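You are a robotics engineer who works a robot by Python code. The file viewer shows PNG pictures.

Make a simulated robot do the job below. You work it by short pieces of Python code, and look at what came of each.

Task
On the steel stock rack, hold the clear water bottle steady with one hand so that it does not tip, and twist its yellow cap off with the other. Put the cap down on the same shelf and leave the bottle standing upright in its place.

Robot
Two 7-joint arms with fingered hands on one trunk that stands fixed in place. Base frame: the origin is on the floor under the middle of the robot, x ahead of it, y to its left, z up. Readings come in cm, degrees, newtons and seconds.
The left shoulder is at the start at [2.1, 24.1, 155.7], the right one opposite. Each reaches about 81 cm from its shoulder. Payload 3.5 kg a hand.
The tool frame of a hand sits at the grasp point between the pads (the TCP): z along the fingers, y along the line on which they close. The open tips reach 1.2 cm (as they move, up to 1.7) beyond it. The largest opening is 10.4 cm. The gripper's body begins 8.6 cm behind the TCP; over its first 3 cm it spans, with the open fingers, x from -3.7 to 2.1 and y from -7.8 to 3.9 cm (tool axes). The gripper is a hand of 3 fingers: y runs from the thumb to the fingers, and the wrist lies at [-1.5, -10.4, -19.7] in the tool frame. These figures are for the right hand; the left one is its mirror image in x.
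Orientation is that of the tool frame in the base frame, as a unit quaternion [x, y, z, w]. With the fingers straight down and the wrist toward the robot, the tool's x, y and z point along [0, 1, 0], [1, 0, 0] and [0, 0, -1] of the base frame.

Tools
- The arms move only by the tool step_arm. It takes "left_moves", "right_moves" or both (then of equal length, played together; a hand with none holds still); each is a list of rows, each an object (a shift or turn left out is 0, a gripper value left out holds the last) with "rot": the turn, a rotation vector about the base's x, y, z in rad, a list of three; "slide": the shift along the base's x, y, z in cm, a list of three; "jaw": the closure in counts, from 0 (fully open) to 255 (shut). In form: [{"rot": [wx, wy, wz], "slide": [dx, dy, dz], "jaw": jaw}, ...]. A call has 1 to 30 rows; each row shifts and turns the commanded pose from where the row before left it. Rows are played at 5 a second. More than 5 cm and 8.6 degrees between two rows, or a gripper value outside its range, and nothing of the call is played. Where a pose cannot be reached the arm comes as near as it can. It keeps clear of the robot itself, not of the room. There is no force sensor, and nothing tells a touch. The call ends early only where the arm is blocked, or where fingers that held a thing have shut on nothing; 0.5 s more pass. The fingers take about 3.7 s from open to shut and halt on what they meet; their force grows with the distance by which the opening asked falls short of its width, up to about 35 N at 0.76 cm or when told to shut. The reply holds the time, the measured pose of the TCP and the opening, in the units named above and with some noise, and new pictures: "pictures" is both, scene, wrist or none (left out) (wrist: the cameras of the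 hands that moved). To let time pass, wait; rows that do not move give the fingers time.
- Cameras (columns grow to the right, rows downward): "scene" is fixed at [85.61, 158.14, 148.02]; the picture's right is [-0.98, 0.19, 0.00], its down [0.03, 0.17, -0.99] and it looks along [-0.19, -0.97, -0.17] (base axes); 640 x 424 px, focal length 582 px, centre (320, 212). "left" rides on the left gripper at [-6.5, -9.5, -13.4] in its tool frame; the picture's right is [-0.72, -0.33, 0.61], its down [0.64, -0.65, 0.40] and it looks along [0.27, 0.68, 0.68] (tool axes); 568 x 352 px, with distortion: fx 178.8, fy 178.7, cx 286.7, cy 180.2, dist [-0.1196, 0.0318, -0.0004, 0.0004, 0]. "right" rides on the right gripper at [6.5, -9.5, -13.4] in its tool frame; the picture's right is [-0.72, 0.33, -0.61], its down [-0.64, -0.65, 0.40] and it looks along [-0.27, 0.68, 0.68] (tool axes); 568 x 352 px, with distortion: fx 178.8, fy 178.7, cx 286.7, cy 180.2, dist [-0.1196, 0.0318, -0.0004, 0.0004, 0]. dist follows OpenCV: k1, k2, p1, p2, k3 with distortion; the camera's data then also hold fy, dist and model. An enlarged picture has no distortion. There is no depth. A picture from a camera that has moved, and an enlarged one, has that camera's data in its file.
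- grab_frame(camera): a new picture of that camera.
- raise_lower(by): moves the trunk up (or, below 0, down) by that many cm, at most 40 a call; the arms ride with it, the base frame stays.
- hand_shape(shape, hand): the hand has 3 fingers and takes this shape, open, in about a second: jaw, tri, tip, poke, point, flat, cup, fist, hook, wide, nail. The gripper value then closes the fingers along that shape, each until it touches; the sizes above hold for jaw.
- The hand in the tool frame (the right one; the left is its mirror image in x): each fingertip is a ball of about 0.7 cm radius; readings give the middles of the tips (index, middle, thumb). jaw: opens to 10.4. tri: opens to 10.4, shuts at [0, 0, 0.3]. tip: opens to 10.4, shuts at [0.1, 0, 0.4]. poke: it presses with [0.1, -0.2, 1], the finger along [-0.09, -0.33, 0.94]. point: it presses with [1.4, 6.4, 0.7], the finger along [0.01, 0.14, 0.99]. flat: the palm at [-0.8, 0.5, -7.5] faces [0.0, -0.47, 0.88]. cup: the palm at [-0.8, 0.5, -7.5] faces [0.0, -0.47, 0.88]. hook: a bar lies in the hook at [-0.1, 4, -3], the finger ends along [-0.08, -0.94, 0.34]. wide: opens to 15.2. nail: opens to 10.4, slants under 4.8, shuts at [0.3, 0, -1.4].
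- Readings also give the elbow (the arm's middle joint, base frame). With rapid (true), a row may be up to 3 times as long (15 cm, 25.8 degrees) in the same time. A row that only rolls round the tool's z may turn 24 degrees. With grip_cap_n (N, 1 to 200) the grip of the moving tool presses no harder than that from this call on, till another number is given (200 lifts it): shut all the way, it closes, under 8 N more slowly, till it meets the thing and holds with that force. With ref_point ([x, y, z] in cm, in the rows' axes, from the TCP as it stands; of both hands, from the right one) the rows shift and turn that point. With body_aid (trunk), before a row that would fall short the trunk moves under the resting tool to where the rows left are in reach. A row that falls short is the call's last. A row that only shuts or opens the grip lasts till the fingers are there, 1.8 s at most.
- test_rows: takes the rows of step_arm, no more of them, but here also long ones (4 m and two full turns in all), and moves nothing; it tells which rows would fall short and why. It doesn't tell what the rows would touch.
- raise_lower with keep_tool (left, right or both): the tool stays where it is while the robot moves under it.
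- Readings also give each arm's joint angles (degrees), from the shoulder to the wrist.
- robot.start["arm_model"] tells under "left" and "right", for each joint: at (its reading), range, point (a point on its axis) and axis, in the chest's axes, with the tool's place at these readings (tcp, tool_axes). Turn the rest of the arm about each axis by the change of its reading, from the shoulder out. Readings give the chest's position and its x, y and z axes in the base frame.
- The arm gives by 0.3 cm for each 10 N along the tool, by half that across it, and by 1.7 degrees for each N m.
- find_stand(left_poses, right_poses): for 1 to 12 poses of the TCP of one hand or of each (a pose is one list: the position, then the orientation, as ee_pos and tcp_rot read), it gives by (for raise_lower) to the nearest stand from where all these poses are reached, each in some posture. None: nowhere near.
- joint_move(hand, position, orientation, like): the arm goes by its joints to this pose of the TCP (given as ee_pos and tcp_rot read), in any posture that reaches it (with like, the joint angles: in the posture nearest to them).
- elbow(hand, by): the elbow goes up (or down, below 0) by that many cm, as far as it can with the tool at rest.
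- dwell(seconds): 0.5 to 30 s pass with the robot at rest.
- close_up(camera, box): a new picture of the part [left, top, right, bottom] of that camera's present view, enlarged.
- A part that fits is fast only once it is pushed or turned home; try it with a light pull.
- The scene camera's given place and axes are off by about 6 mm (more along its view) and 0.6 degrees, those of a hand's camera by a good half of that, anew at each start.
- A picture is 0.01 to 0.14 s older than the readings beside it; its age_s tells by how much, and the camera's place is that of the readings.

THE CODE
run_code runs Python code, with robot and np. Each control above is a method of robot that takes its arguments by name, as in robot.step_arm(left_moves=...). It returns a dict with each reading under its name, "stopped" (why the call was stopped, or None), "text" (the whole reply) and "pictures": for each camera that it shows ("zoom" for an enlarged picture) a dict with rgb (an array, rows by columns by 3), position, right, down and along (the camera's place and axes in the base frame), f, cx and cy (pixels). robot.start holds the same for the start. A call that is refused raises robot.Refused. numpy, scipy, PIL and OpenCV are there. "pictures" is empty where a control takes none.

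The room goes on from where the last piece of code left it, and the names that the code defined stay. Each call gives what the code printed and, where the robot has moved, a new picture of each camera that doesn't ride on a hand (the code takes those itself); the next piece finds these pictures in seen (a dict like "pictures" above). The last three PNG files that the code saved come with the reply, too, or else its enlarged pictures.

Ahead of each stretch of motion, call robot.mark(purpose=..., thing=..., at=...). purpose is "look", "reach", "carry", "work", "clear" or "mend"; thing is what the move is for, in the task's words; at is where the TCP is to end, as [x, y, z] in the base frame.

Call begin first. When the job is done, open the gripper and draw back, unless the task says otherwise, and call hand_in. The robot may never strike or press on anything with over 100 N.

Request:
begin()

```text
The code runs in /workdir/runs/start0.
time_s: 0.0
left_ee_pos: [54.08, 0.04, 138.33]
left_tcp_rot: [0.707, 0.707, 0.0, 0.0]
left_width: 10.35
left_shape: jaw
left_fingertips: [[-0.5, 5.79, 0.28], [1.16, 5.86, 0.41], [0.0, -5.93, 0.15]]
left_joint angles: [60.3, -4.4, -41.0, 82.7, 12.1, -103.0, 42.6]
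left_elbow: [28.89, 19.62, 142.52]
right_ee_pos: [34.45, -39.18, 132.9]
right_tcp_rot: [0.707, 0.707, 0.0, -0.001]
right_width: 10.32
right_shape: jaw
right_fingertips: [[0.54, 5.79, 0.29], [-1.1, 5.92, 0.43], [0.02, -5.87, 0.12]]
right_joint angles: [-6.6, 47.6, 26.3, 134.7, 51.9, -94.1, 18.0]
right_elbow: [2.23, -46.93, 136.12]
trunk travel left (down, up): [-65.1, 10.3]
chest position: [0.02, 0.05, 155.79]
chest axes: [[1.0, 0.0, -0.0023], [0.0, 1.0, 0.0], [0.0023, 0.0, 1.0]]
at 0 s; pictures: scene
```

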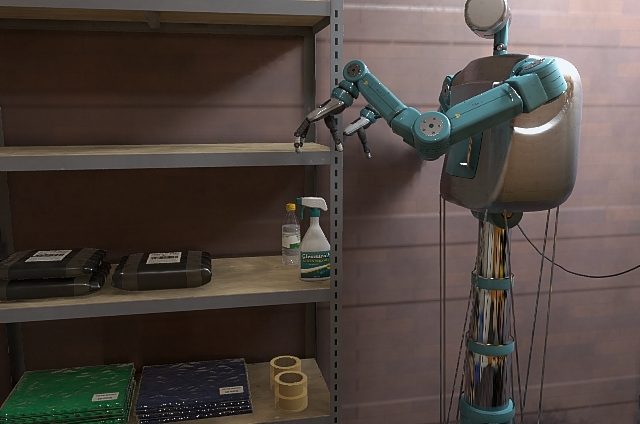

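```python
import json
from PIL import Image
print({k:v for k,v in robot.start.items() if k not in ('pictures',)})
print({k:{a:b for a,b in v.items() if a!='rgb'} for k,v in robot.start['pictures'].items()})
def save(p,name,s=1):
    im=Image.fromarray(np.asarray(p['rgb']).astype('uint8'))
    if s!=1: im=im.resize((int(im.width*s),int(im.height*s)),Image.LANCZOS)
    im.save(name)
z=robot.close_up(camera='scene',box=[250,180,370,300]); Z0=z['pictures']['zoom']; save(Z0,'z0.png')
print({a:b for a,b in Z0.items() if a!='rgb'},Z0['rgb'].shape)
l=robot.grab_frame(camera='left'); L0=l['pictures']['left']; save(L0,'l0.png',2)
r=robot.grab_frame(camera='right'); R0=r['pictures']['right']; save(R0,'r0.png',2)
print({a:b for a,b in L0.items() if a!='rgb'})
print({a:b for a,b in R0.items() if a!='rgb'})
```

```text
{'stopped': None, 'text': 'time_s: 0.0\nleft_ee_pos: [54.08, 0.04, 138.33]\nleft_tcp_rot: [0.707, 0.707, 0.0, 0.0]\nleft_width: 10.35\nleft_shape: jaw\nleft_fingertips: [[-0.5, 5.79, 0.28], [1.16, 5.86, 0.41], [0.0, -5.93, 0.15]]\nleft_joint angles: [60.3, -4.4, -41.0, 82.7, 12.1, -103.0, 42.6]\nleft_elbow: [28.89, 19.62, 142.52]\nright_ee_pos: [34.45, -39.18, 132.9]\nright_tcp_rot: [0.707, 0.707, 0.0, -0.001]\nright_width: 10.32\nright_shape: jaw\nright_fingertips: [[0.54, 5.79, 0.29], [-1.1, 5.92, 0.43], [0.02, -5.87, 0.12]]\nright_joint angles: [-6.6, 47.6, 26.3, 134.7, 51.9, -94.1, 18.0]\nright_elbow: [2.23, -46.93, 136.12]\ntrunk travel left (down, up): [-65.1, 10.3]\nchest position: [0.02, 0.05, 155.79]\nchest axes: [[1.0, 0.0, -0.0023], [0.0, 1.0, 0.0], [0.0023, 0.0, 1.0]]', 'time_s': 0.0, 'left_ee_pos': [54.08, 0.04, 138.33], 'left_tcp_rot': [0.707, 0.707, 0.0, 0.0], 'left_width': 10.35, 'left_shape': 'jaw', 'left_fingertips': [[-0.5, 5.79, 0.28], [1.16, 5.86,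 0.41], [0.0, -5.93, 0.15]], 'left_joint angles': [60.3, -4.4, -41.0, 82.7, 12.1, -103.0, 42.6], 'left_elbow': [28.89, 19.62, 142.52], 'right_ee_pos': [34.45, -39.18, 132.9], 'right_tcp_rot': [0.707, 0.707, 0.0, -0.001], 'right_width': 10.32, 'right_shape': 'jaw', 'right_fingertips': [[0.54, 5.79, 0.29], [-1.1, 5.92, 0.43], [0.02, -5.87, 0.12]], 'right_joint angles': [-6.6, 47.6, 26.3, 134.7, 51.9, -94.1, 18.0], 'right_elbow': [2.23, -46.93, 136.12], 'trunk travel left (down, up)': [-65.1, 10.3], 'chest position': [0.02, 0.05, 155.79], 'chest axes': [[1.0, 0.0, -0.0023], [0.0, 1.0, 0.0], [0.0023, 0.0, 1.0]], 'arm_model': {'left': {'at': [60.3, -4.44, -41.04, 82.74, 12.13, -103.0, 42.57], 'range': [[-66.0, 170.0], [-23.0, 147.0], [-147.0, 147.0], [2.0, 144.0], [-164.0, 164.0], [-115.0, 115.0], [-172.0, 172.0]], 'point': [[2.0, 17.35, 0.0], [2.0, 24.05, 0.0], [9.84, 23.35, -4.47], [29.07, 19.84, -12.94], [35.3, 13.98, -9.14], [43.56, 1.5, 2.46], [46.88, 1.5, -1.93]], 'axis': [[0.0, -1.0, 0.0], [0.4954, 0.0, 0.8687], [-0.8661, 0.0774, 0.4939], [-0.376, -0.7519, -0.5415], [-0.4362, 0.6592, -0.6125], [-0.5394, -0.7364, -0.4083], [-0.6036, 0.0, 0.7973]], 'slides': [False, False, False, False, False, False, False], 'tcp': [54.05, -0.01, -17.25], 'tool_axes': [[0.0001, 1.0, 0.0], [1.0, -0.0001, 0.0022], [0.0022, 0.0, -1.0]]}, 'right': {'at': [-6.58, 47.6, 26.3, 134.73, 51.89, -94.07, 17.96], 'range': [[-66.0, 170.0], [-23.0, 147.0], [-147.0, 147.0], [2.0, 144.0], [-164.0, 164.0], [-115.0, 115.0], [-172.0, 172.0]], 'point': [[2.0, -17.35, 0.0], [2.0, -24.05, 0.0], [1.3, -30.73, -6.06], [2.33, -47.18, -19.56], [10.41, -46.56, -14.88], [23.92, -40.74, -2.96], [27.24, -40.74, -7.35]], 'axis': [[0.0, -1.0, 0.0], [-0.9934, 0.0, 0.1146], [-0.0773, -0.7385, -0.6698], [-0.3643, -0.6045,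 0.7084], [0.7138, 0.3074, 0.6293], [0.2458, -0.9513, 0.1859], [0.6035, 0.0001, -0.7974]], 'slides': [False, False, False, False, False, False, False], 'tcp': [34.41, -39.22, -22.66], 'tool_axes': [[0.0, 1.0, 0.0002], [1.0, 0.0, 0.0021], [0.0021, 0.0002, -1.0]]}}}
{'scene': {'position': array([ 85.61, 158.14, 148.02]), 'right': array([-0.9811,  0.1937,  0.    ]), 'down': array([ 0.0331,  0.1678, -0.9853]), 'along': array([-0.1908, -0.9666, -0.171 ]), 'f': 582.5, 'cx': 320.0, 'cy': 212.0, 'age_s': 0.102}, 'right': {'position': array([ 25.06, -32.69, 146.36]), 'right': array([ 0.3257, -0.7186,  0.6145]), 'down': array([-0.6529, -0.6411, -0.4034]), 'along': array([ 0.6838, -0.2698, -0.678 ]), 'f': 178.8, 'cx': 286.7, 'cy': 180.2, 'fy': 178.7, 'dist': array([-0.1196,  0.0318, -0.0004,  0.0004,  0.    ]), 'model': 'radial', 'age_s': 0.096}, 'left': {'position': array([ 44.59,  -6.56, 151.67]), 'right': array([-0.3265, -0.7196, -0.6127]), 'down': array([-0.6523,  0.6407, -0.4049]), 'along': array([ 0.684 ,  0.2675, -0.6787]), 'f': 178.8, 'cx': 286.7, 'cy': 180.2, 'fy': 178.7, 'dist': array([-0.1196,  0.0318, -0.0004,  0.0004,  0.    ]), 'model': 'radial', 'age_s': 0.084}}
{'position': array([ 85.61, 158.14, 148.02]), 'right': array([-0.9811,  0.1937,  0.    ]), 'down': array([ 0.0331,  0.1678, -0.9853]), 'along': array([-0.1908, -0.9666, -0.171 ]), 'f': 2058.0, 'cx': 355.3, 'cy': 113.1, 'age_s': 0.102} (424, 640, 3)
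{'position': array([ 44.59,  -6.56, 151.67]), 'right': array([-0.3265, -0.7196, -0.6127]), 'down': array([-0.6523,  0.6407, -0.4049]), 'along': array([ 0.684 ,  0.2675, -0.6787]), 'f': 178.8, 'cx': 286.7, 'cy': 180.2, 'fy': 178.7, 'dist': array([-0.1196,  0.0318, -0.0004,  0.0004,  0.    ]), 'model': 'radial', 'age_s': 0.084}
{'position': array([ 25.06, -32.69, 146.36]), 'right': array([ 0.3257, -0.7186,  0.6145]), 'down': array([-0.6529, -0.6411, -0.4034]), 'along': array([ 0.6838, -0.2698, -0.678 ]), 'f': 178.8, 'cx': 286.7, 'cy': 180.2, 'fy': 178.7, 'dist': array([-0.1196,  0.0318, -0.0004,  0.0004,  0.    ]), 'model': 'radial', 'age_s': 0.096}
at 0 s; pictures: z0.png, l0.png, r0.png
```

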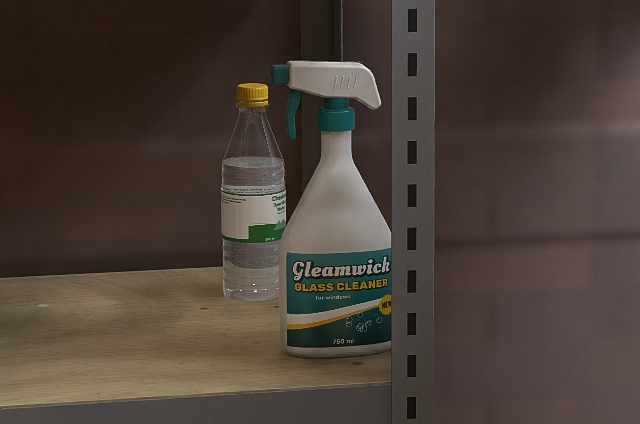

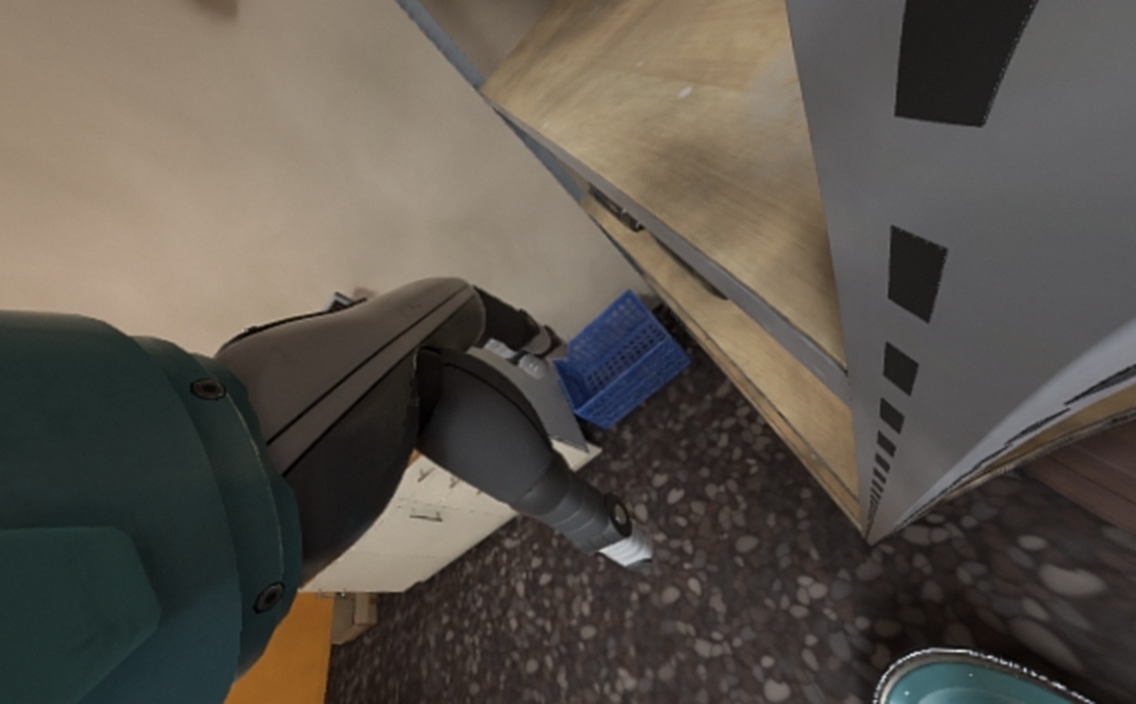

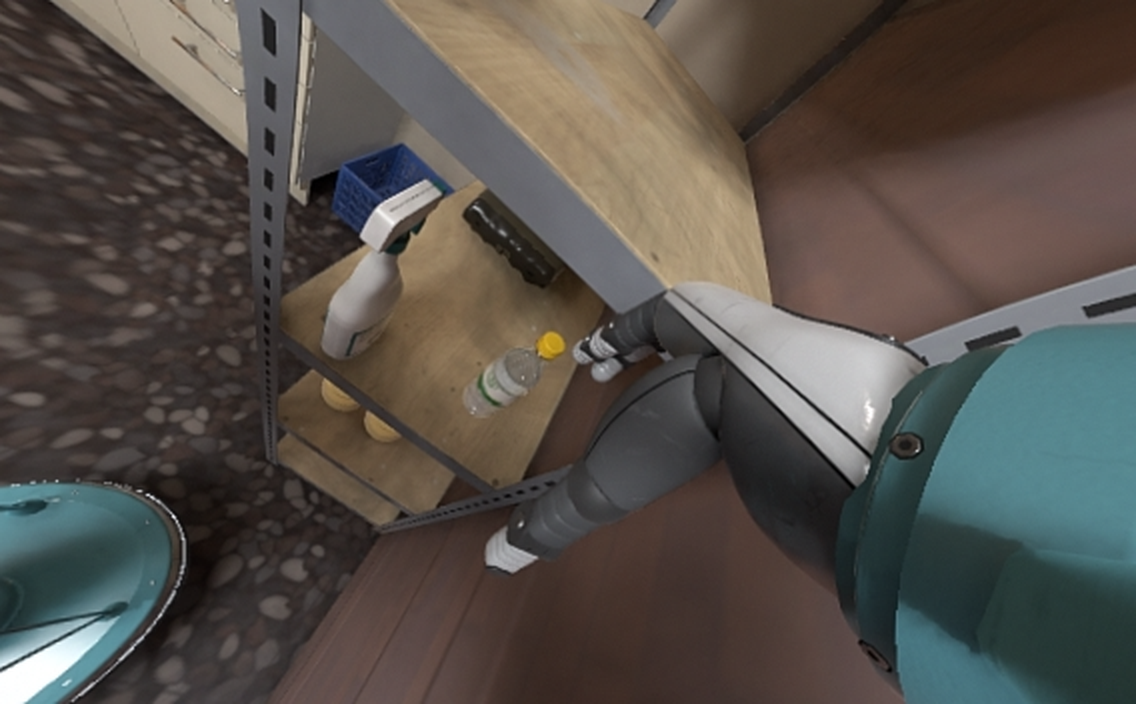

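```python
import cv2
from scipy.spatial.transform import Rotation as Rot
S0=robot.start['pictures']['scene']
def ray(p,u,v):
    fx=p['f']; fy=p.get('fy',fx)
    if 'dist' in p and p['dist'] is not None:
        K=np.array([[fx,0,p['cx']],[0,fy,p['cy']],[0,0,1.]])
        xy=cv2.undistortPointsIter(np.array([[[u,v]]],float),K,np.array(p['dist'],float),None,None,(3,100,1e-9))[0,0]
    else: xy=np.array([(u-p['cx'])/fx,(v-p['cy'])/fy])
    d=np.array(p['right'])*xy[0]+np.array(p['down'])*xy[1]+np.array(p['along'])
    return np.array(p['position'],float),d/np.linalg.norm(d)
def proj(p,P):
    P=np.atleast_2d(np.array(P,float))-np.array(p['position'])
    X=P@np.array(p['right']);Y=P@np.array(p['down']);Z=P@np.array(p['along'])
    x=X/Z;y=Y/Z
    if 'dist' in p and p['dist'] is not None:
        k1,k2,p1,p2,k3=p['dist'];r2=x*x+y*y;g=1+k1*r2+k2*r2*r2+k3*r2**3
        x,y=x*g+2*p1*x*y+p2*(r2+2*x*x),y*g+p1*(r2+2*y*y)+2*p2*x*y
    return np.c_[p['f']*x+p['cx'],p.get('fy',p['f'])*y+p['cy']]
def tri(*obs):
    A=np.zeros((3,3));b=np.zeros(3);rs=[]
    for p,u,v in obs:
        o,d=ray(p,u,v);M=np.eye(3)-np.outer(d,d);A+=M;b+=M@o;rs.append((o,M))
    P=np.linalg.solve(A,b)
    return P.round(2),[round(float(np.linalg.norm(M@(P-o))),2) for o,M in rs]
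def onplane(p,u,v,ax,val):
    o,d=ray(p,u,v);return (o+d*(val-o[ax])/d[ax]).round(2)
def zoom(cam,box,name=None,s=1):
    z=robot.close_up(camera=cam,box=box)['pictures']['zoom']
    if name: save(z,name,s)
    return z
ZR1=zoom('right',[215,150,305,220],'a.png',2)
ZS1=zoom('scene',[255,197,335,270],'b.png',2)
ZR2=zoom('right',[110,60,330,280],'c.png',2)
print(ZR1['rgb'].shape,ZS1['rgb'].shape,ZR2['rgb'].shape)
```

```text
(351, 568, 3) (424, 640, 3) (351, 568, 3)
at 0 s; pictures: a.png, b.png, c.png
```

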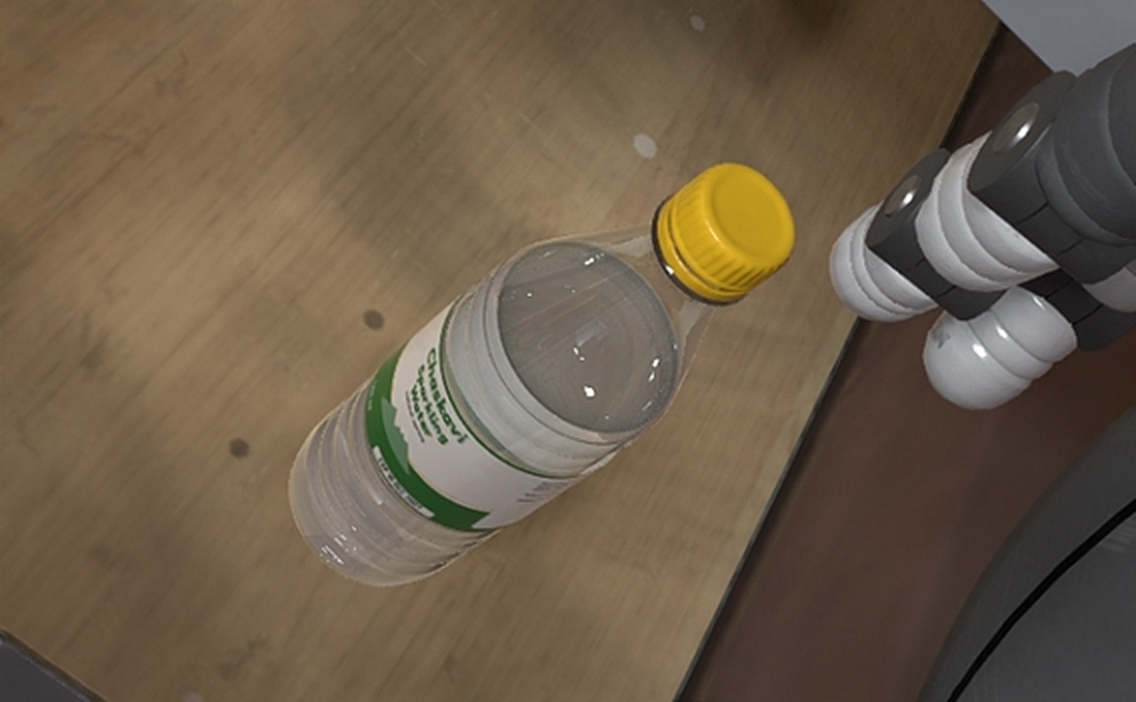

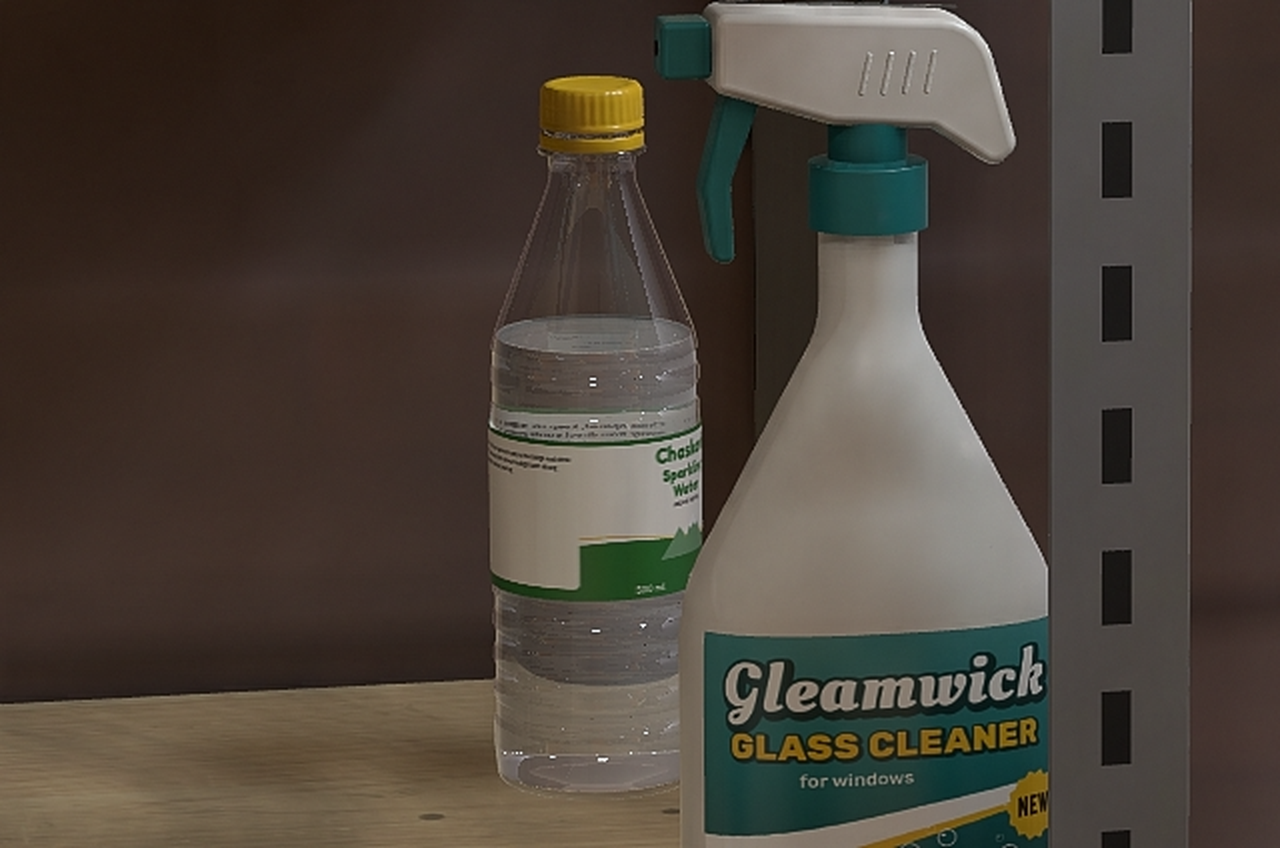

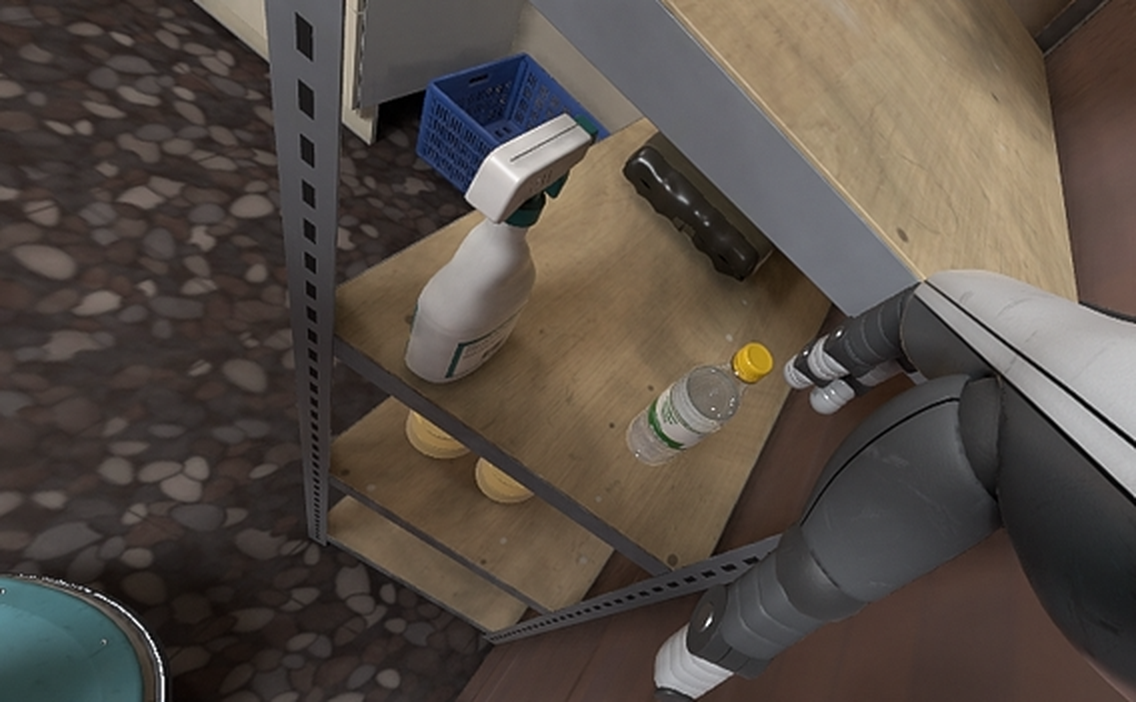

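```python
print('cap top',tri((ZR1,750/2,212/2),(ZS1,592/2,83/2)))
print('dark spot',tri((ZR1,373/2,319/2),(ZS1,432/2,817/2)))
print('white spot',tri((ZR1,644/2,146/2),(Z0,43,305)))
print('nozzle',tri((ZR2,590/2,128/2),(ZS1,660/2,25/2)))
print('spray back',tri((ZR2,483/2,210/2),(ZS1,1012/2,150/2)))
ZS2=zoom('scene',[180,120,400,330],'a.png',2)
ZS3=zoom('scene',[0,0,640,424],'b.png',2)
ZL1=zoom('left',[300,100,568,352],'c.png',2)
```

```text
cap top (array([ 56.49, -41.69, 115.71]), [0.13, 0.13])
dark spot (array([ 61.94, -38.03,  94.06]), [0.26, 0.26])
white spot (array([ 77.49, -42.58,  94.  ]), [0.25, 0.25])
nozzle (array([ 57.6 , -20.69, 120.55]), [0.23, 0.23])
spray back (array([ 48.09, -20.46, 117.03]), [0.02, 0.02])
at 0 s; pictures: a.png, b.png, c.png
```

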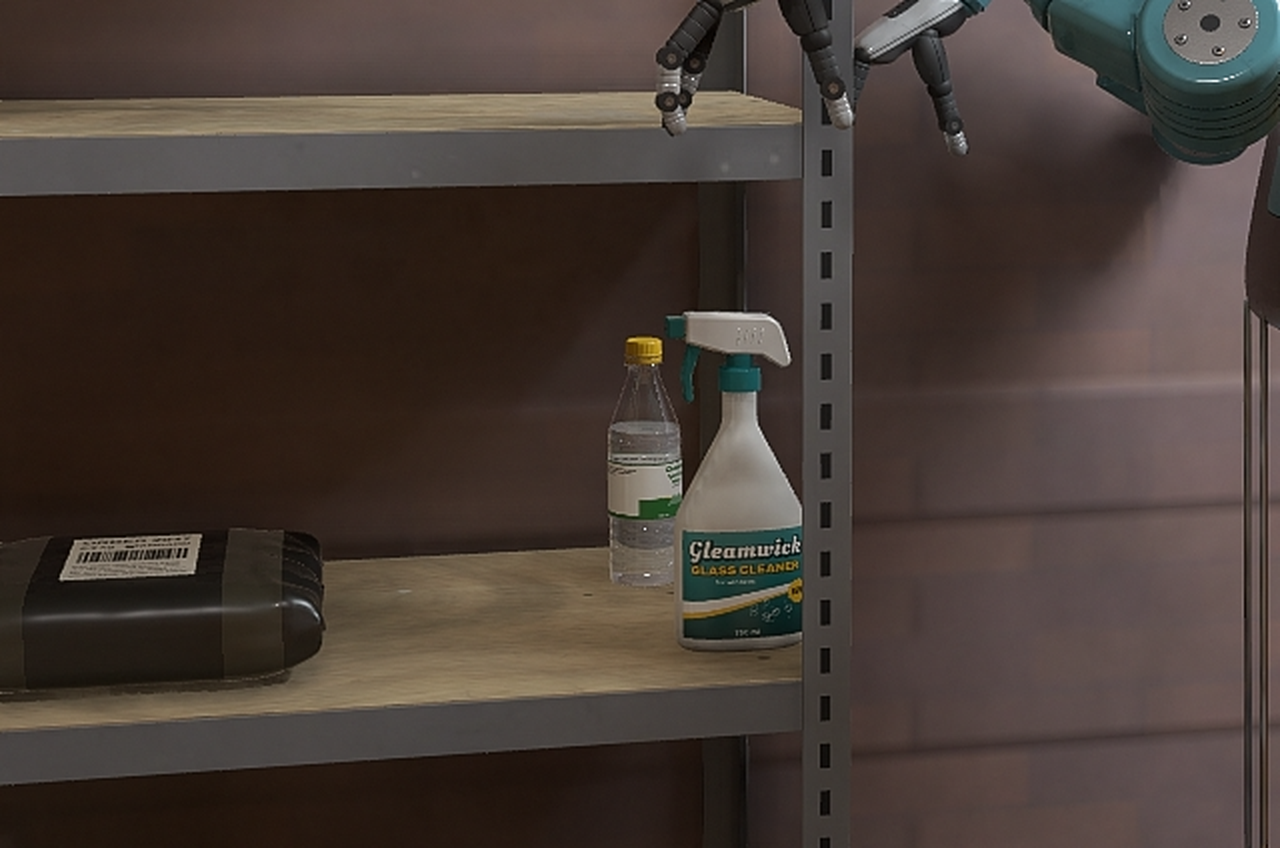

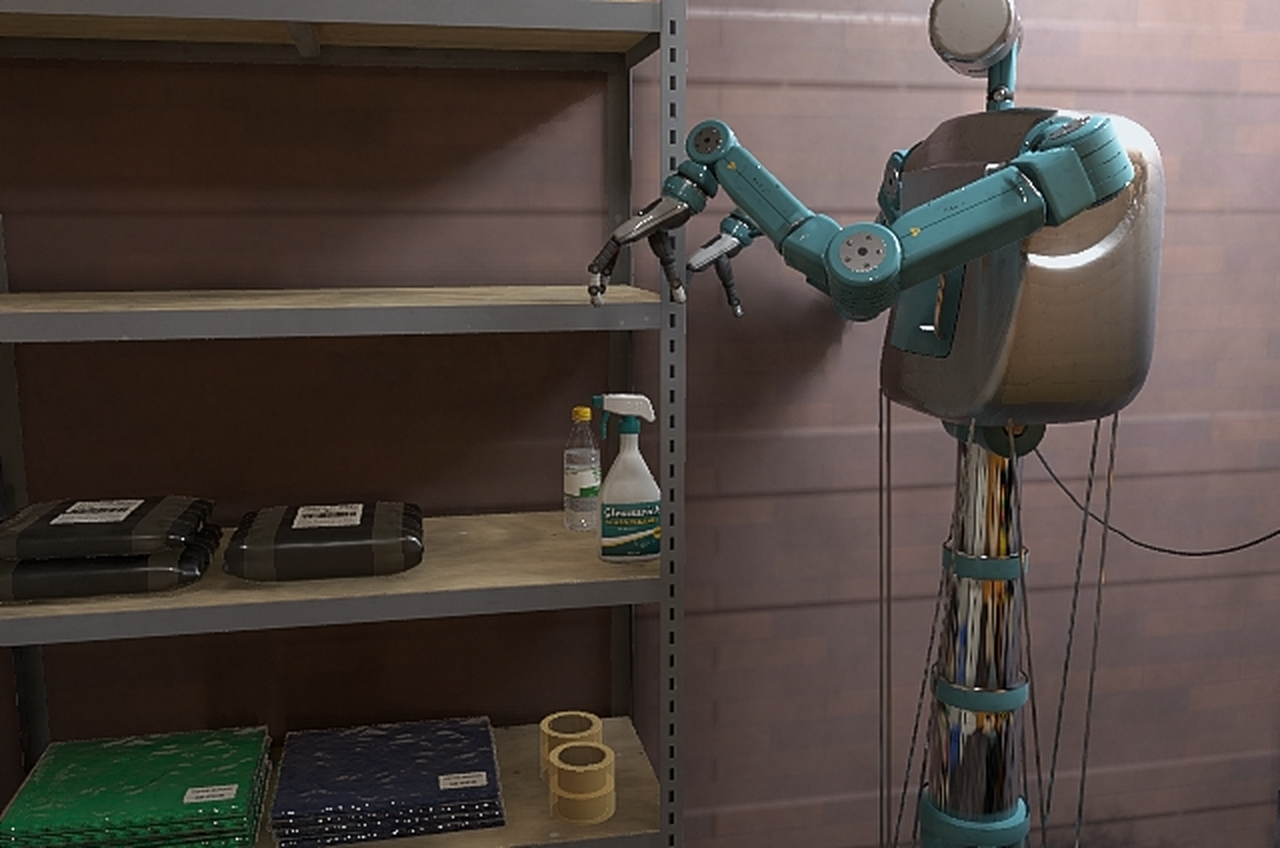

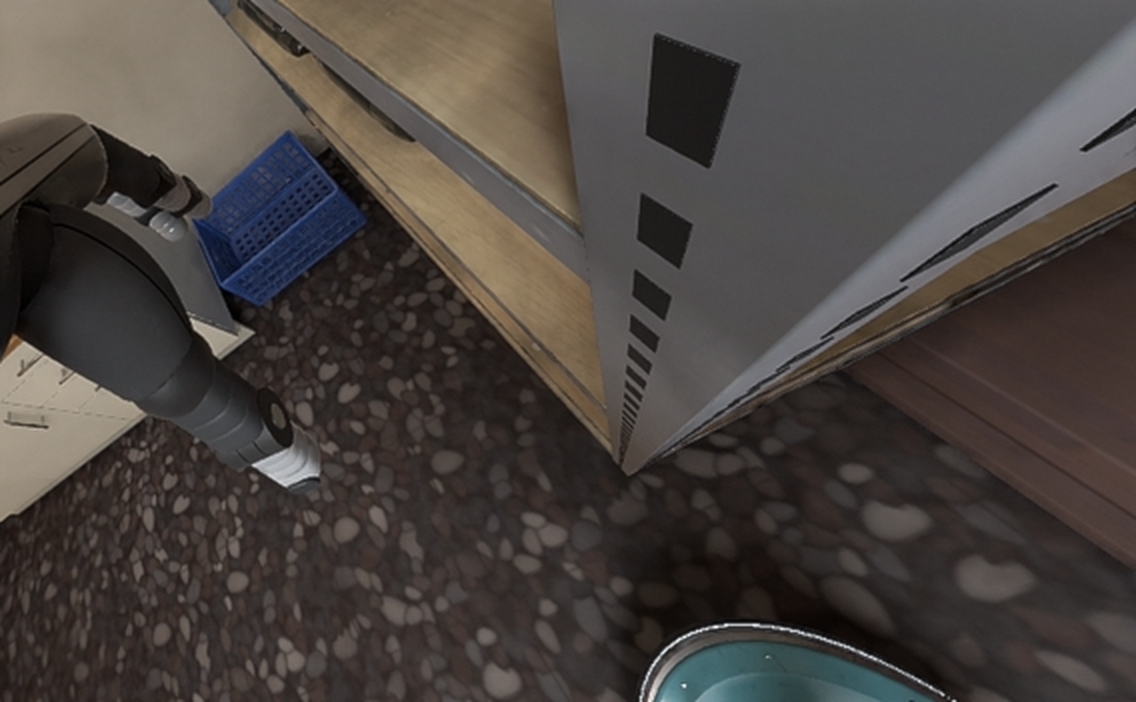

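```python
for nm,(u,v) in dict(front_a=(340,341),front_b=(660,563),left_a=(337,290),left_b=(640,117),right_a=(712,553),right_b=(830,307),post2in=(672,573),post2a=(660,578),sprayb1=(430,383),sprayb2=(408,360),sprayb3=(480,365),botfront=(640,458),parcel=(745,278)).items():
    print(nm,onplane(ZR2,u/2,v/2,2,94))
for nm,(u,v) in dict(e1=(800,680),e2=(0,731),back=(600,547),back2=(330,561),spr=(740,651)).items():
    print(nm,onplane(ZS2,u/2,v/2,2,94))
print('post floor L',onplane(ZL1,628/2,475/2,2,0),'R',onplane(ZR2,312/2,541/2,2,0),onplane(ZR2,328/2,545/2,2,0),onplane(ZR2,490/2,640/2,2,0))
for y in (-8,-9,-10):
  print(y,[onplane(ZS2,u/2,v/2,1,y) for u,v in [(800,680),(800,732),(802,124),(802,178),(852,178),(852,680),(0,138),(0,196)]])
for y in (-54,-56):
  print(y,[onplane(ZS2,u/2,v/2,1,y) for u,v in [(745,92),(700,250),(747,250)]])
```

```text
front_a [ 45.02 -14.34  94.  ]
front_b [ 45.03 -49.92  94.  ]
left_a [ 48.58 -10.61  94.  ]
left_b [101.2  -10.43  94.  ]
right_a [ 49.3  -54.83  94.  ]
right_b [100.49 -54.78  94.  ]
post2in [ 44.89 -51.65  94.  ]
post2a [ 43.76 -50.72  94.  ]
sprayb1 [ 46.56 -21.63  94.  ]
sprayb2 [ 47.13 -18.89  94.  ]
sprayb3 [ 50.93 -23.27  94.  ]
botfront [ 53.35 -41.8   94.  ]
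parcel [ 89.69 -39.21  94.  ]
e1 [ 49.14 -11.27  94.  ]
e2 [107.75 -10.47  94.  ]
back [ 58.85 -55.61  94.  ]
back2 [ 83.83 -55.18  94.  ]
spr [ 52.22 -19.72  94.  ]
post floor L [45.5  -9.33  0.  ] R [ 43.72 -11.28   0.  ] [ 44.49 -14.01   0.  ] [ 44.23 -53.51   0.  ]
-8 [array([49.85, -8.  , 95.04]), array([49.84, -8.  , 90.97]), array([ 49.82,  -8.  , 136.63]), array([ 49.81,  -8.  , 132.73]), array([ 46.1 ,  -8.  , 132.67]), array([45.84, -8.  , 94.8 ]), array([105.22,  -8.  , 136.4 ]), array([105.42,  -8.  , 132.48])]
-9 [array([49.63, -9.  , 94.72]), array([49.62, -9.  , 90.63]), array([ 49.61,  -9.  , 136.56]), array([ 49.59,  -9.  , 132.64]), array([ 45.86,  -9.  , 132.58]), array([45.6 , -9.  , 94.48]), array([105.33,  -9.  , 136.33]), array([105.54,  -9.  , 132.39])]
-10 [array([ 49.42, -10.  ,  94.4 ]), array([ 49.4 , -10.  ,  90.29]), array([ 49.39, -10.  , 136.49]), array([ 49.38, -10.  , 132.55]), array([ 45.62, -10.  , 132.48]), array([ 45.36, -10.  ,  94.16]), array([105.45, -10.  , 136.26]), array([105.66, -10.  , 132.29])]
-54 [array([ 45.24, -54.  , 136.45]), array([ 49.47, -54.  , 122.04]), array([ 45.07, -54.  , 121.94])]
-56 [array([ 44.86, -56.  , 136.34]), array([ 49.13, -56.  , 121.79]), array([ 44.69, -56.  , 121.69])]
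at 0 s; pictures: none, as the robot has not moved
```

```python
print('wall',onplane(ZR2,435/2,700/2,2,0),onplane(ZR2,488/2,645/2,2,0),onplane(R0,272/2,700/2,2,0), onplane(ZL1,850/2,375/2,2,0),onplane(ZL1,1130/2,565/2,2,0))
AM=robot.start['arm_model']
def fk(hand,q,chest=(0.02,0.05,155.79),CA=np.eye(3),full=False):
    m=AM[hand];R=np.eye(3);t=np.zeros(3);pts=[];axs=[]
    for i in range(7):
        a=np.array(m['axis'][i]);a=a/np.linalg.norm(a);p=np.array(m['point'][i])
        pts.append(R@p+t);axs.append(R@a)
        Ri=Rot.from_rotvec(a*np.radians(q[i]-m['at'][i])).as_matrix()
        t=R@(p-Ri@p)+t;R=R@Ri
    P=R@np.array(m['tcp'])+t;T=R@np.array(m['tool_axes']).T
    c=np.array(chest)
    if full: return CA@P+c,CA@T,[CA@p+c for p in pts],[CA@a for a in axs]
    return CA@P+c,CA@T
for h in('left','right'):
    P,T,pts,axs=fk(h,[0]*7,full=True);print(h,P.round(1),T.round(2));print(np.round(pts,1));print(np.round(axs,2))
def mk(z,y):
    z=np.array(z,float);z/=np.linalg.norm(z);y=np.array(y,float);y-=z*(y@z);y/=np.linalg.norm(y)
    return np.c_[np.cross(y,z),y,z]
def quat(R): return Rot.from_matrix(R).as_quat().round(5).tolist()
def side(hand,yaw,pitch=0):
    a=np.radians(yaw);p=np.radians(pitch)
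    z=[np.cos(a)*np.cos(p),np.sin(a)*np.cos(p),-np.sin(p)]
    y=np.array([-np.sin(a),np.cos(a),0])*(1 if hand=='left' else -1)
    return mk(z,y)
for zz in (103,114.8):
  for yaw in (-90,-78,-60,-45,-30):
    r=robot.find_stand(left_poses=[[56.5,-41.7,zz]+quat(side('left',yaw))])
    print(zz,yaw,r['text'])
```

```text
wall [ 30.43 -51.52   0.  ] [ 43.22 -53.81   0.  ] [ -3.1  -56.32   0.  ] [ 43.92 -54.08   0.  ] [ 11.46 -54.37   0.  ]
left [-1.5 22.6 75.7] [[ 0.   0.8 -0.6]
 [ 1.  -0.   0. ]
 [ 0.  -0.6 -0.8]]
[[  2.   17.4 155.8]
 [  2.   24.1 155.8]
 [  2.   24.1 146.7]
 [  4.9  24.1 125.6]
 [  2.   24.1 116.7]
 [  2.   24.1  97.8]
 [  2.   24.1  92.3]]
[[ 0. -1.  0.]
 [ 1.  0.  0.]
 [-0. -0.  1.]
 [-0. -1. -0.]
 [-0. -0.  1.]
 [-0. -1. -0.]
 [-0. -0.  1.]]
right [ -1.5 -22.5  75.8] [[-0.   0.8 -0.6]
 [ 1.   0.   0. ]
 [ 0.  -0.6 -0.8]]
[[  2.  -17.3 155.8]
 [  2.  -24.  155.8]
 [  2.  -24.  146.7]
 [  4.9 -24.  125.6]
 [  2.  -24.  116.7]
 [  2.  -24.   97.8]
 [  2.  -24.   92.3]]
[[ 0. -1.  0.]
 [-1.  0.  0.]
 [-0. -0. -1.]
 [-0. -1. -0.]
 [-0.  0. -1.]
 [ 0. -1. -0.]
 [-0.  0. -1.]]
103 -90 by: None
103 -78 by: None
103 -60 by: None
103 -45 by: None
103 -30 by: None
114.8 -90 by: None
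114.8 -78 by: None
114.8 -60 by: None
114.8 -45 by: None
114.8 -30 by: None
at 0 s; pictures: scene
```

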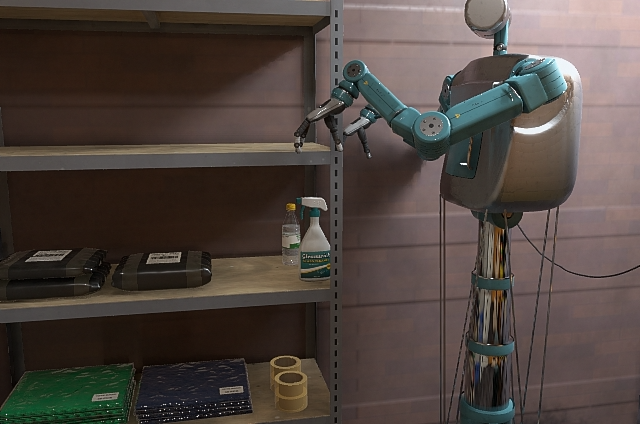

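```python
def fs(hand,P,R):
    r=robot.find_stand(**{hand+'_poses':[list(map(float,P))+quat(R)]});return r.get('by')
for zz in (150,130,115,103,80):
    print(zz,[(x,fs('left',[x,24,zz],side('left',-28))) for x in (60,70,75,80,85,90,100,110,120)])
print(robot.find_stand(left_poses=[[45,-30,105]+quat(side('left',-75))]))
```

```text
150 [(60, 0.0), (70, 0.0), (75, -10.0), (80, -10.0), (85, None), (90, None), (100, None), (110, None), (120, None)]
130 [(60, 0.0), (70, -20.0), (75, -40.0), (80, -40.0), (85, None), (90, None), (100, None), (110, None), (120, None)]
115 [(60, -20.0), (70, -30.0), (75, -40.0), (80, -50.0), (85, -60.0), (90, -60.0), (100, None), (110, None), (120, None)]
103 [(60, -30.0), (70, -40.0), (75, -40.0), (80, -50.0), (85, -60.0), (90, -60.0), (100, None), (110, None), (120, None)]
80 [(60, -50.0), (70, -50.0), (75, -60.0), (80, -60.0), (85, -60.0), (90, -60.0), (100, None), (110, None), (120, None)]
{'stopped': None, 'text': 'by: -50.0', 'by': -50.0, 'pictures': {}}
at 0 s; pictures: scene
```

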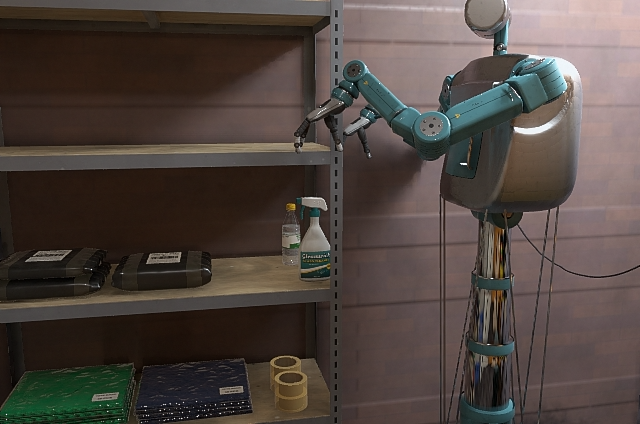

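```python
import time
t=time.time()
Rr=side('left',-28)
W=Rr@np.array([1.5,-10.4,-19.7]);print(W)
for zz in (135,120,105,90,75,60):
    print(zz,[(x,fs('left',[x,24,zz],Rr)) for x in (78,80,82,84,86,88,90,92,94,96,98)])
print(time.time()-t)
```

```text
[-22.27657183   0.06593482  -1.5       ]
135 [(78, -30.0), (80, -30.0), (82, -30.0), (84, None), (86, None), (88, None), (90, None), (92, None), (94, None), (96, None), (98, None)]
120 [(78, -50.0), (80, -50.0), (82, -50.0), (84, -50.0), (86, -60.0), (88, -60.0), (90, None), (92, None), (94, None), (96, None), (98, None)]
105 [(78, -50.0), (80, -50.0), (82, -60.0), (84, -60.0), (86, -60.0), (88, -60.0), (90, -60.0), (92, -60.0), (94, None), (96, None), (98, None)]
90 [(78, -50.0), (80, -60.0), (82, -60.0), (84, -60.0), (86, -60.0), (88, -60.0), (90, -60.0), (92, -60.0), (94, None), (96, None), (98, None)]
75 [(78, -60.0), (80, -60.0), (82, -60.0), (84, -60.0), (86, -60.0), (88, -60.0), (90, None), (92, None), (94, None), (96, None), (98, None)]
60 [(78, -60.0), (80, -60.0), (82, None), (84, None), (86, None), (88, None), (90, None), (92, None), (94, None), (96, None), (98, None)]
7.372785806655884
at 0 s; pictures: scene
```

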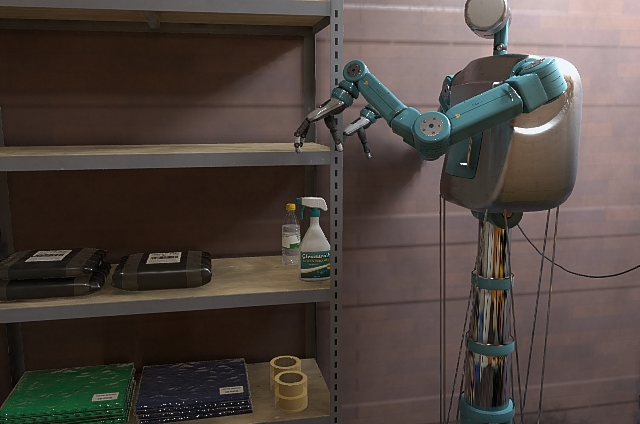

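```python
A=zoom('scene',[270,45,420,170],'a.png',2)
B=zoom('scene',[400,40,620,260],'b.png',2)
C=zoom('right',[300,0,568,200],'c.png',2)
print('diam bottle',(702-490)/2/ZS1['f']*((np.array([56.5,-41.7,103])-ZS1['position'])@ZS1['along']))
print('diam cap',(644-540)/2/ZS1['f']*((np.array([56.5,-41.7,115])-ZS1['position'])@ZS1['along']))
for nm,(u,v) in dict(captop=(541,86),capbot=(541,127),ringbot=(541,148),shoulder=(493,340),labtop=(490,425),labbot=(493,583),bot=(498,775)).items():
    print(nm,onplane(ZS1,u/2,v/2,1,-42))
```

```text
diam bottle 6.46753064112796
diam cap 3.141210577281192
captop [ 58.09 -42.   115.72]
capbot [ 58.1  -42.   114.46]
ringbot [ 58.1  -42.   113.82]
shoulder [ 59.63 -42.   107.96]
labtop [ 59.75 -42.   105.33]
labbot [ 59.71 -42.   100.4 ]
bot [ 59.63 -42.    94.36]
at 0 s; pictures: a.png, b.png, c.png
```

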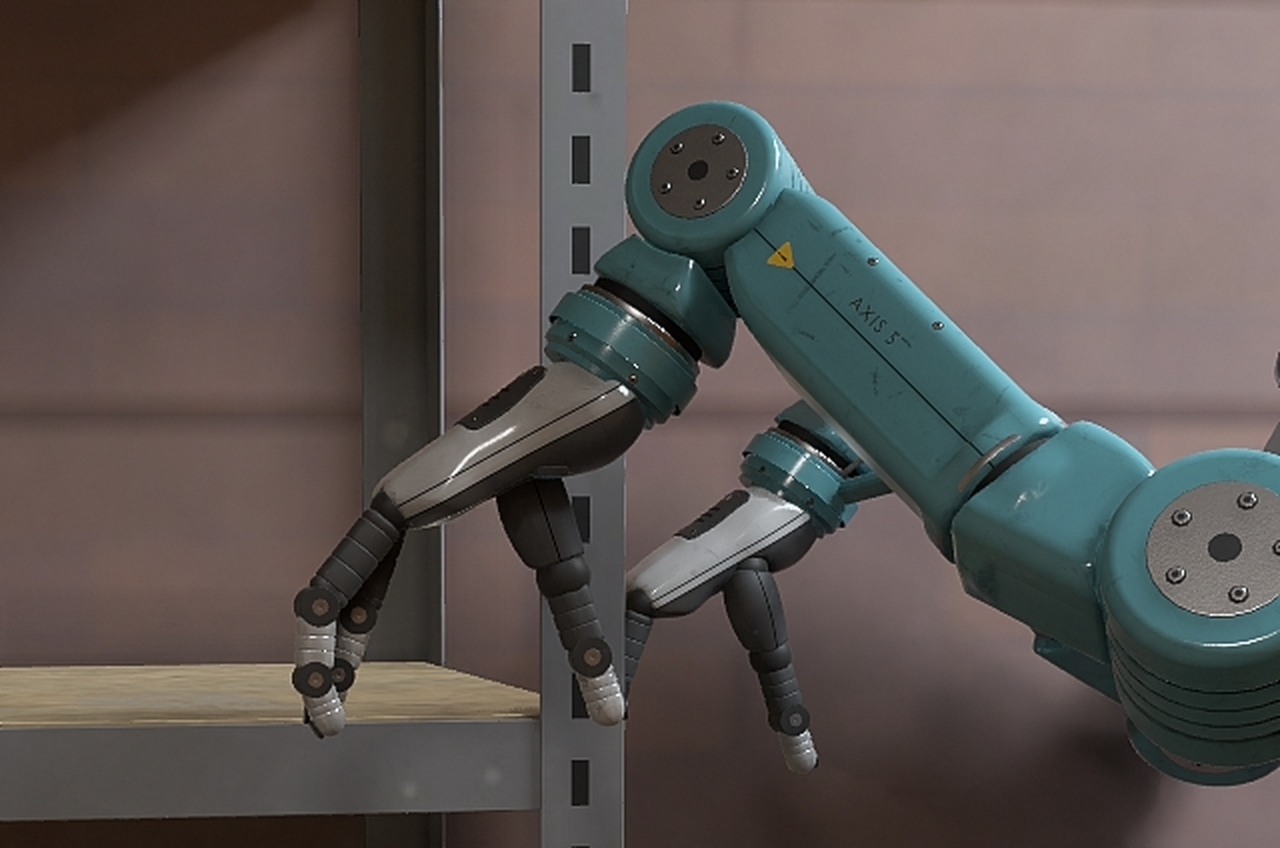

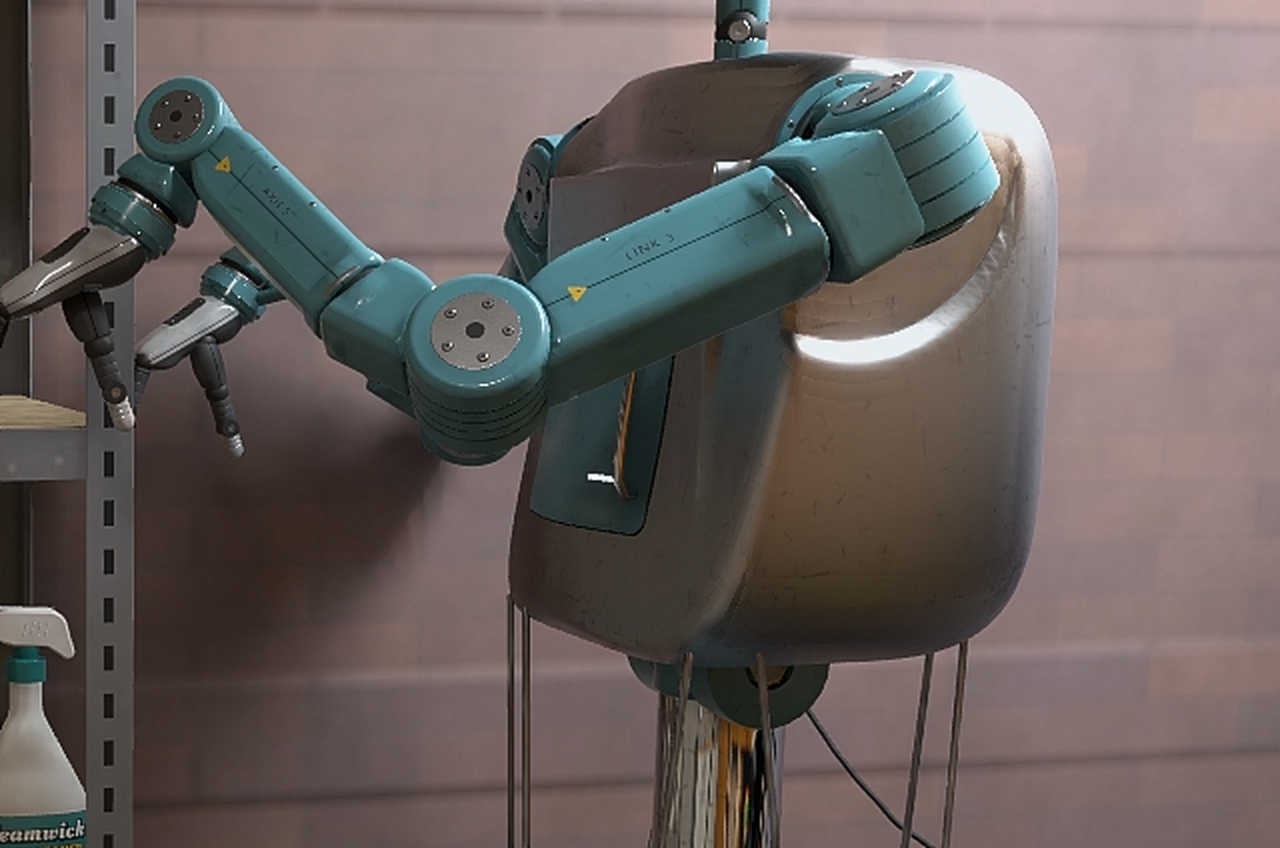

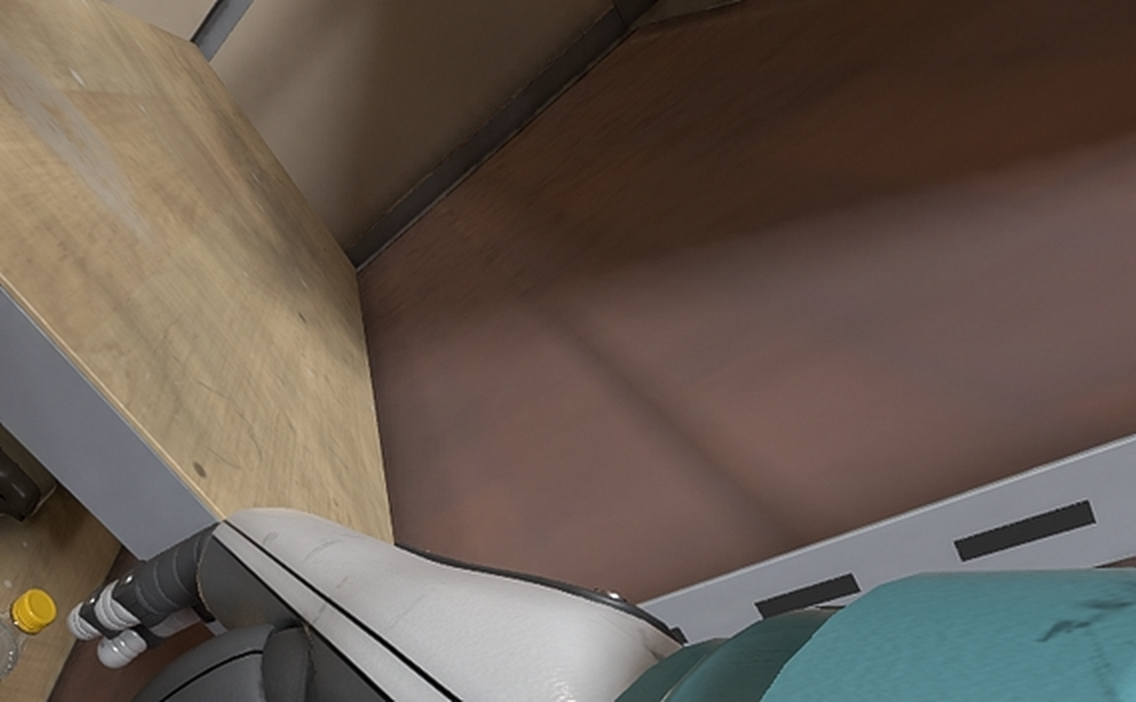

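```python
for nm,(u,v,y) in dict(frontR=(510,590,-13),cableR=(512,800,-13),cableL=(680,760,13),bottom=(700,665,13),mid=(590,500,0)).items(): print(nm,onplane(B,u/2,v/2,1,y))
ZR3=zoom('right',[130,80,250,190],'a.png',2)
ZS4=zoom('scene',[270,215,350,305],'b.png',2)
from PIL import ImageDraw
def overlay(p,lines,name,s=2):
    im=Image.fromarray(np.asarray(p['rgb']).astype('uint8'));im=im.resize((im.width*s,im.height*s),Image.LANCZOS);d=ImageDraw.Draw(im)
    for L in lines:
        uv=proj(p,L)*s
        if len(uv)==1: u,v=uv[0];d.line([u-6,v,u+6,v],fill=(255,0,0));d.line([u,v-6,u,v+6],fill=(255,0,0))
        else: d.line([tuple(x) for x in uv],fill=(255,0,0),width=1)
    im.save(name)
def circ(c,rx,ry=None):
    t=np.linspace(0,2*np.pi,40);ry=ry or rx
    return np.c_[c[0]+rx*np.cos(t),c[1]+ry*np.sin(t),c[2]+0*t]
lines=[circ((52,-20.6,94),5.4,3),circ((52,-20.6,104.5),5.4,3),circ((52,-20.6,115),1.6),np.array([[100,-10.4,94],[45,-10.4,94],[45,-55,94]]),np.array([[49,-10,94],[49,-10,132]]),np.array([[45,-10,94],[45,-10,132]]),np.array([[45,-14.2,94],[45,-14.2,132]]),circ((56.5,-41.7,94),3.2),circ((56.5,-41.7,108),3.2)]
overlay(ZR3,lines,'a.png');overlay(ZS4,lines,'b.png');overlay(ZL1,[np.array([[49,-10,94],[49,-10,150]]),np.array([[45,-10,94],[45,-10,150]]),np.array([[45,-14.2,94],[45,-14.2,150]]),np.array([[100,-10.4,94],[45,-10.4,94],[45,-55,94]])],'c.png')
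```

```text
frontR [ 13.2 -13.  122.5]
cableR [ 12.36 -13.   104.85]
cableL [ 10.83  13.   113.76]
bottom [  9.65  13.   120.61]
mid [ 12.53   0.   131.14]
at 0 s; pictures: a.png, b.png, c.png
```

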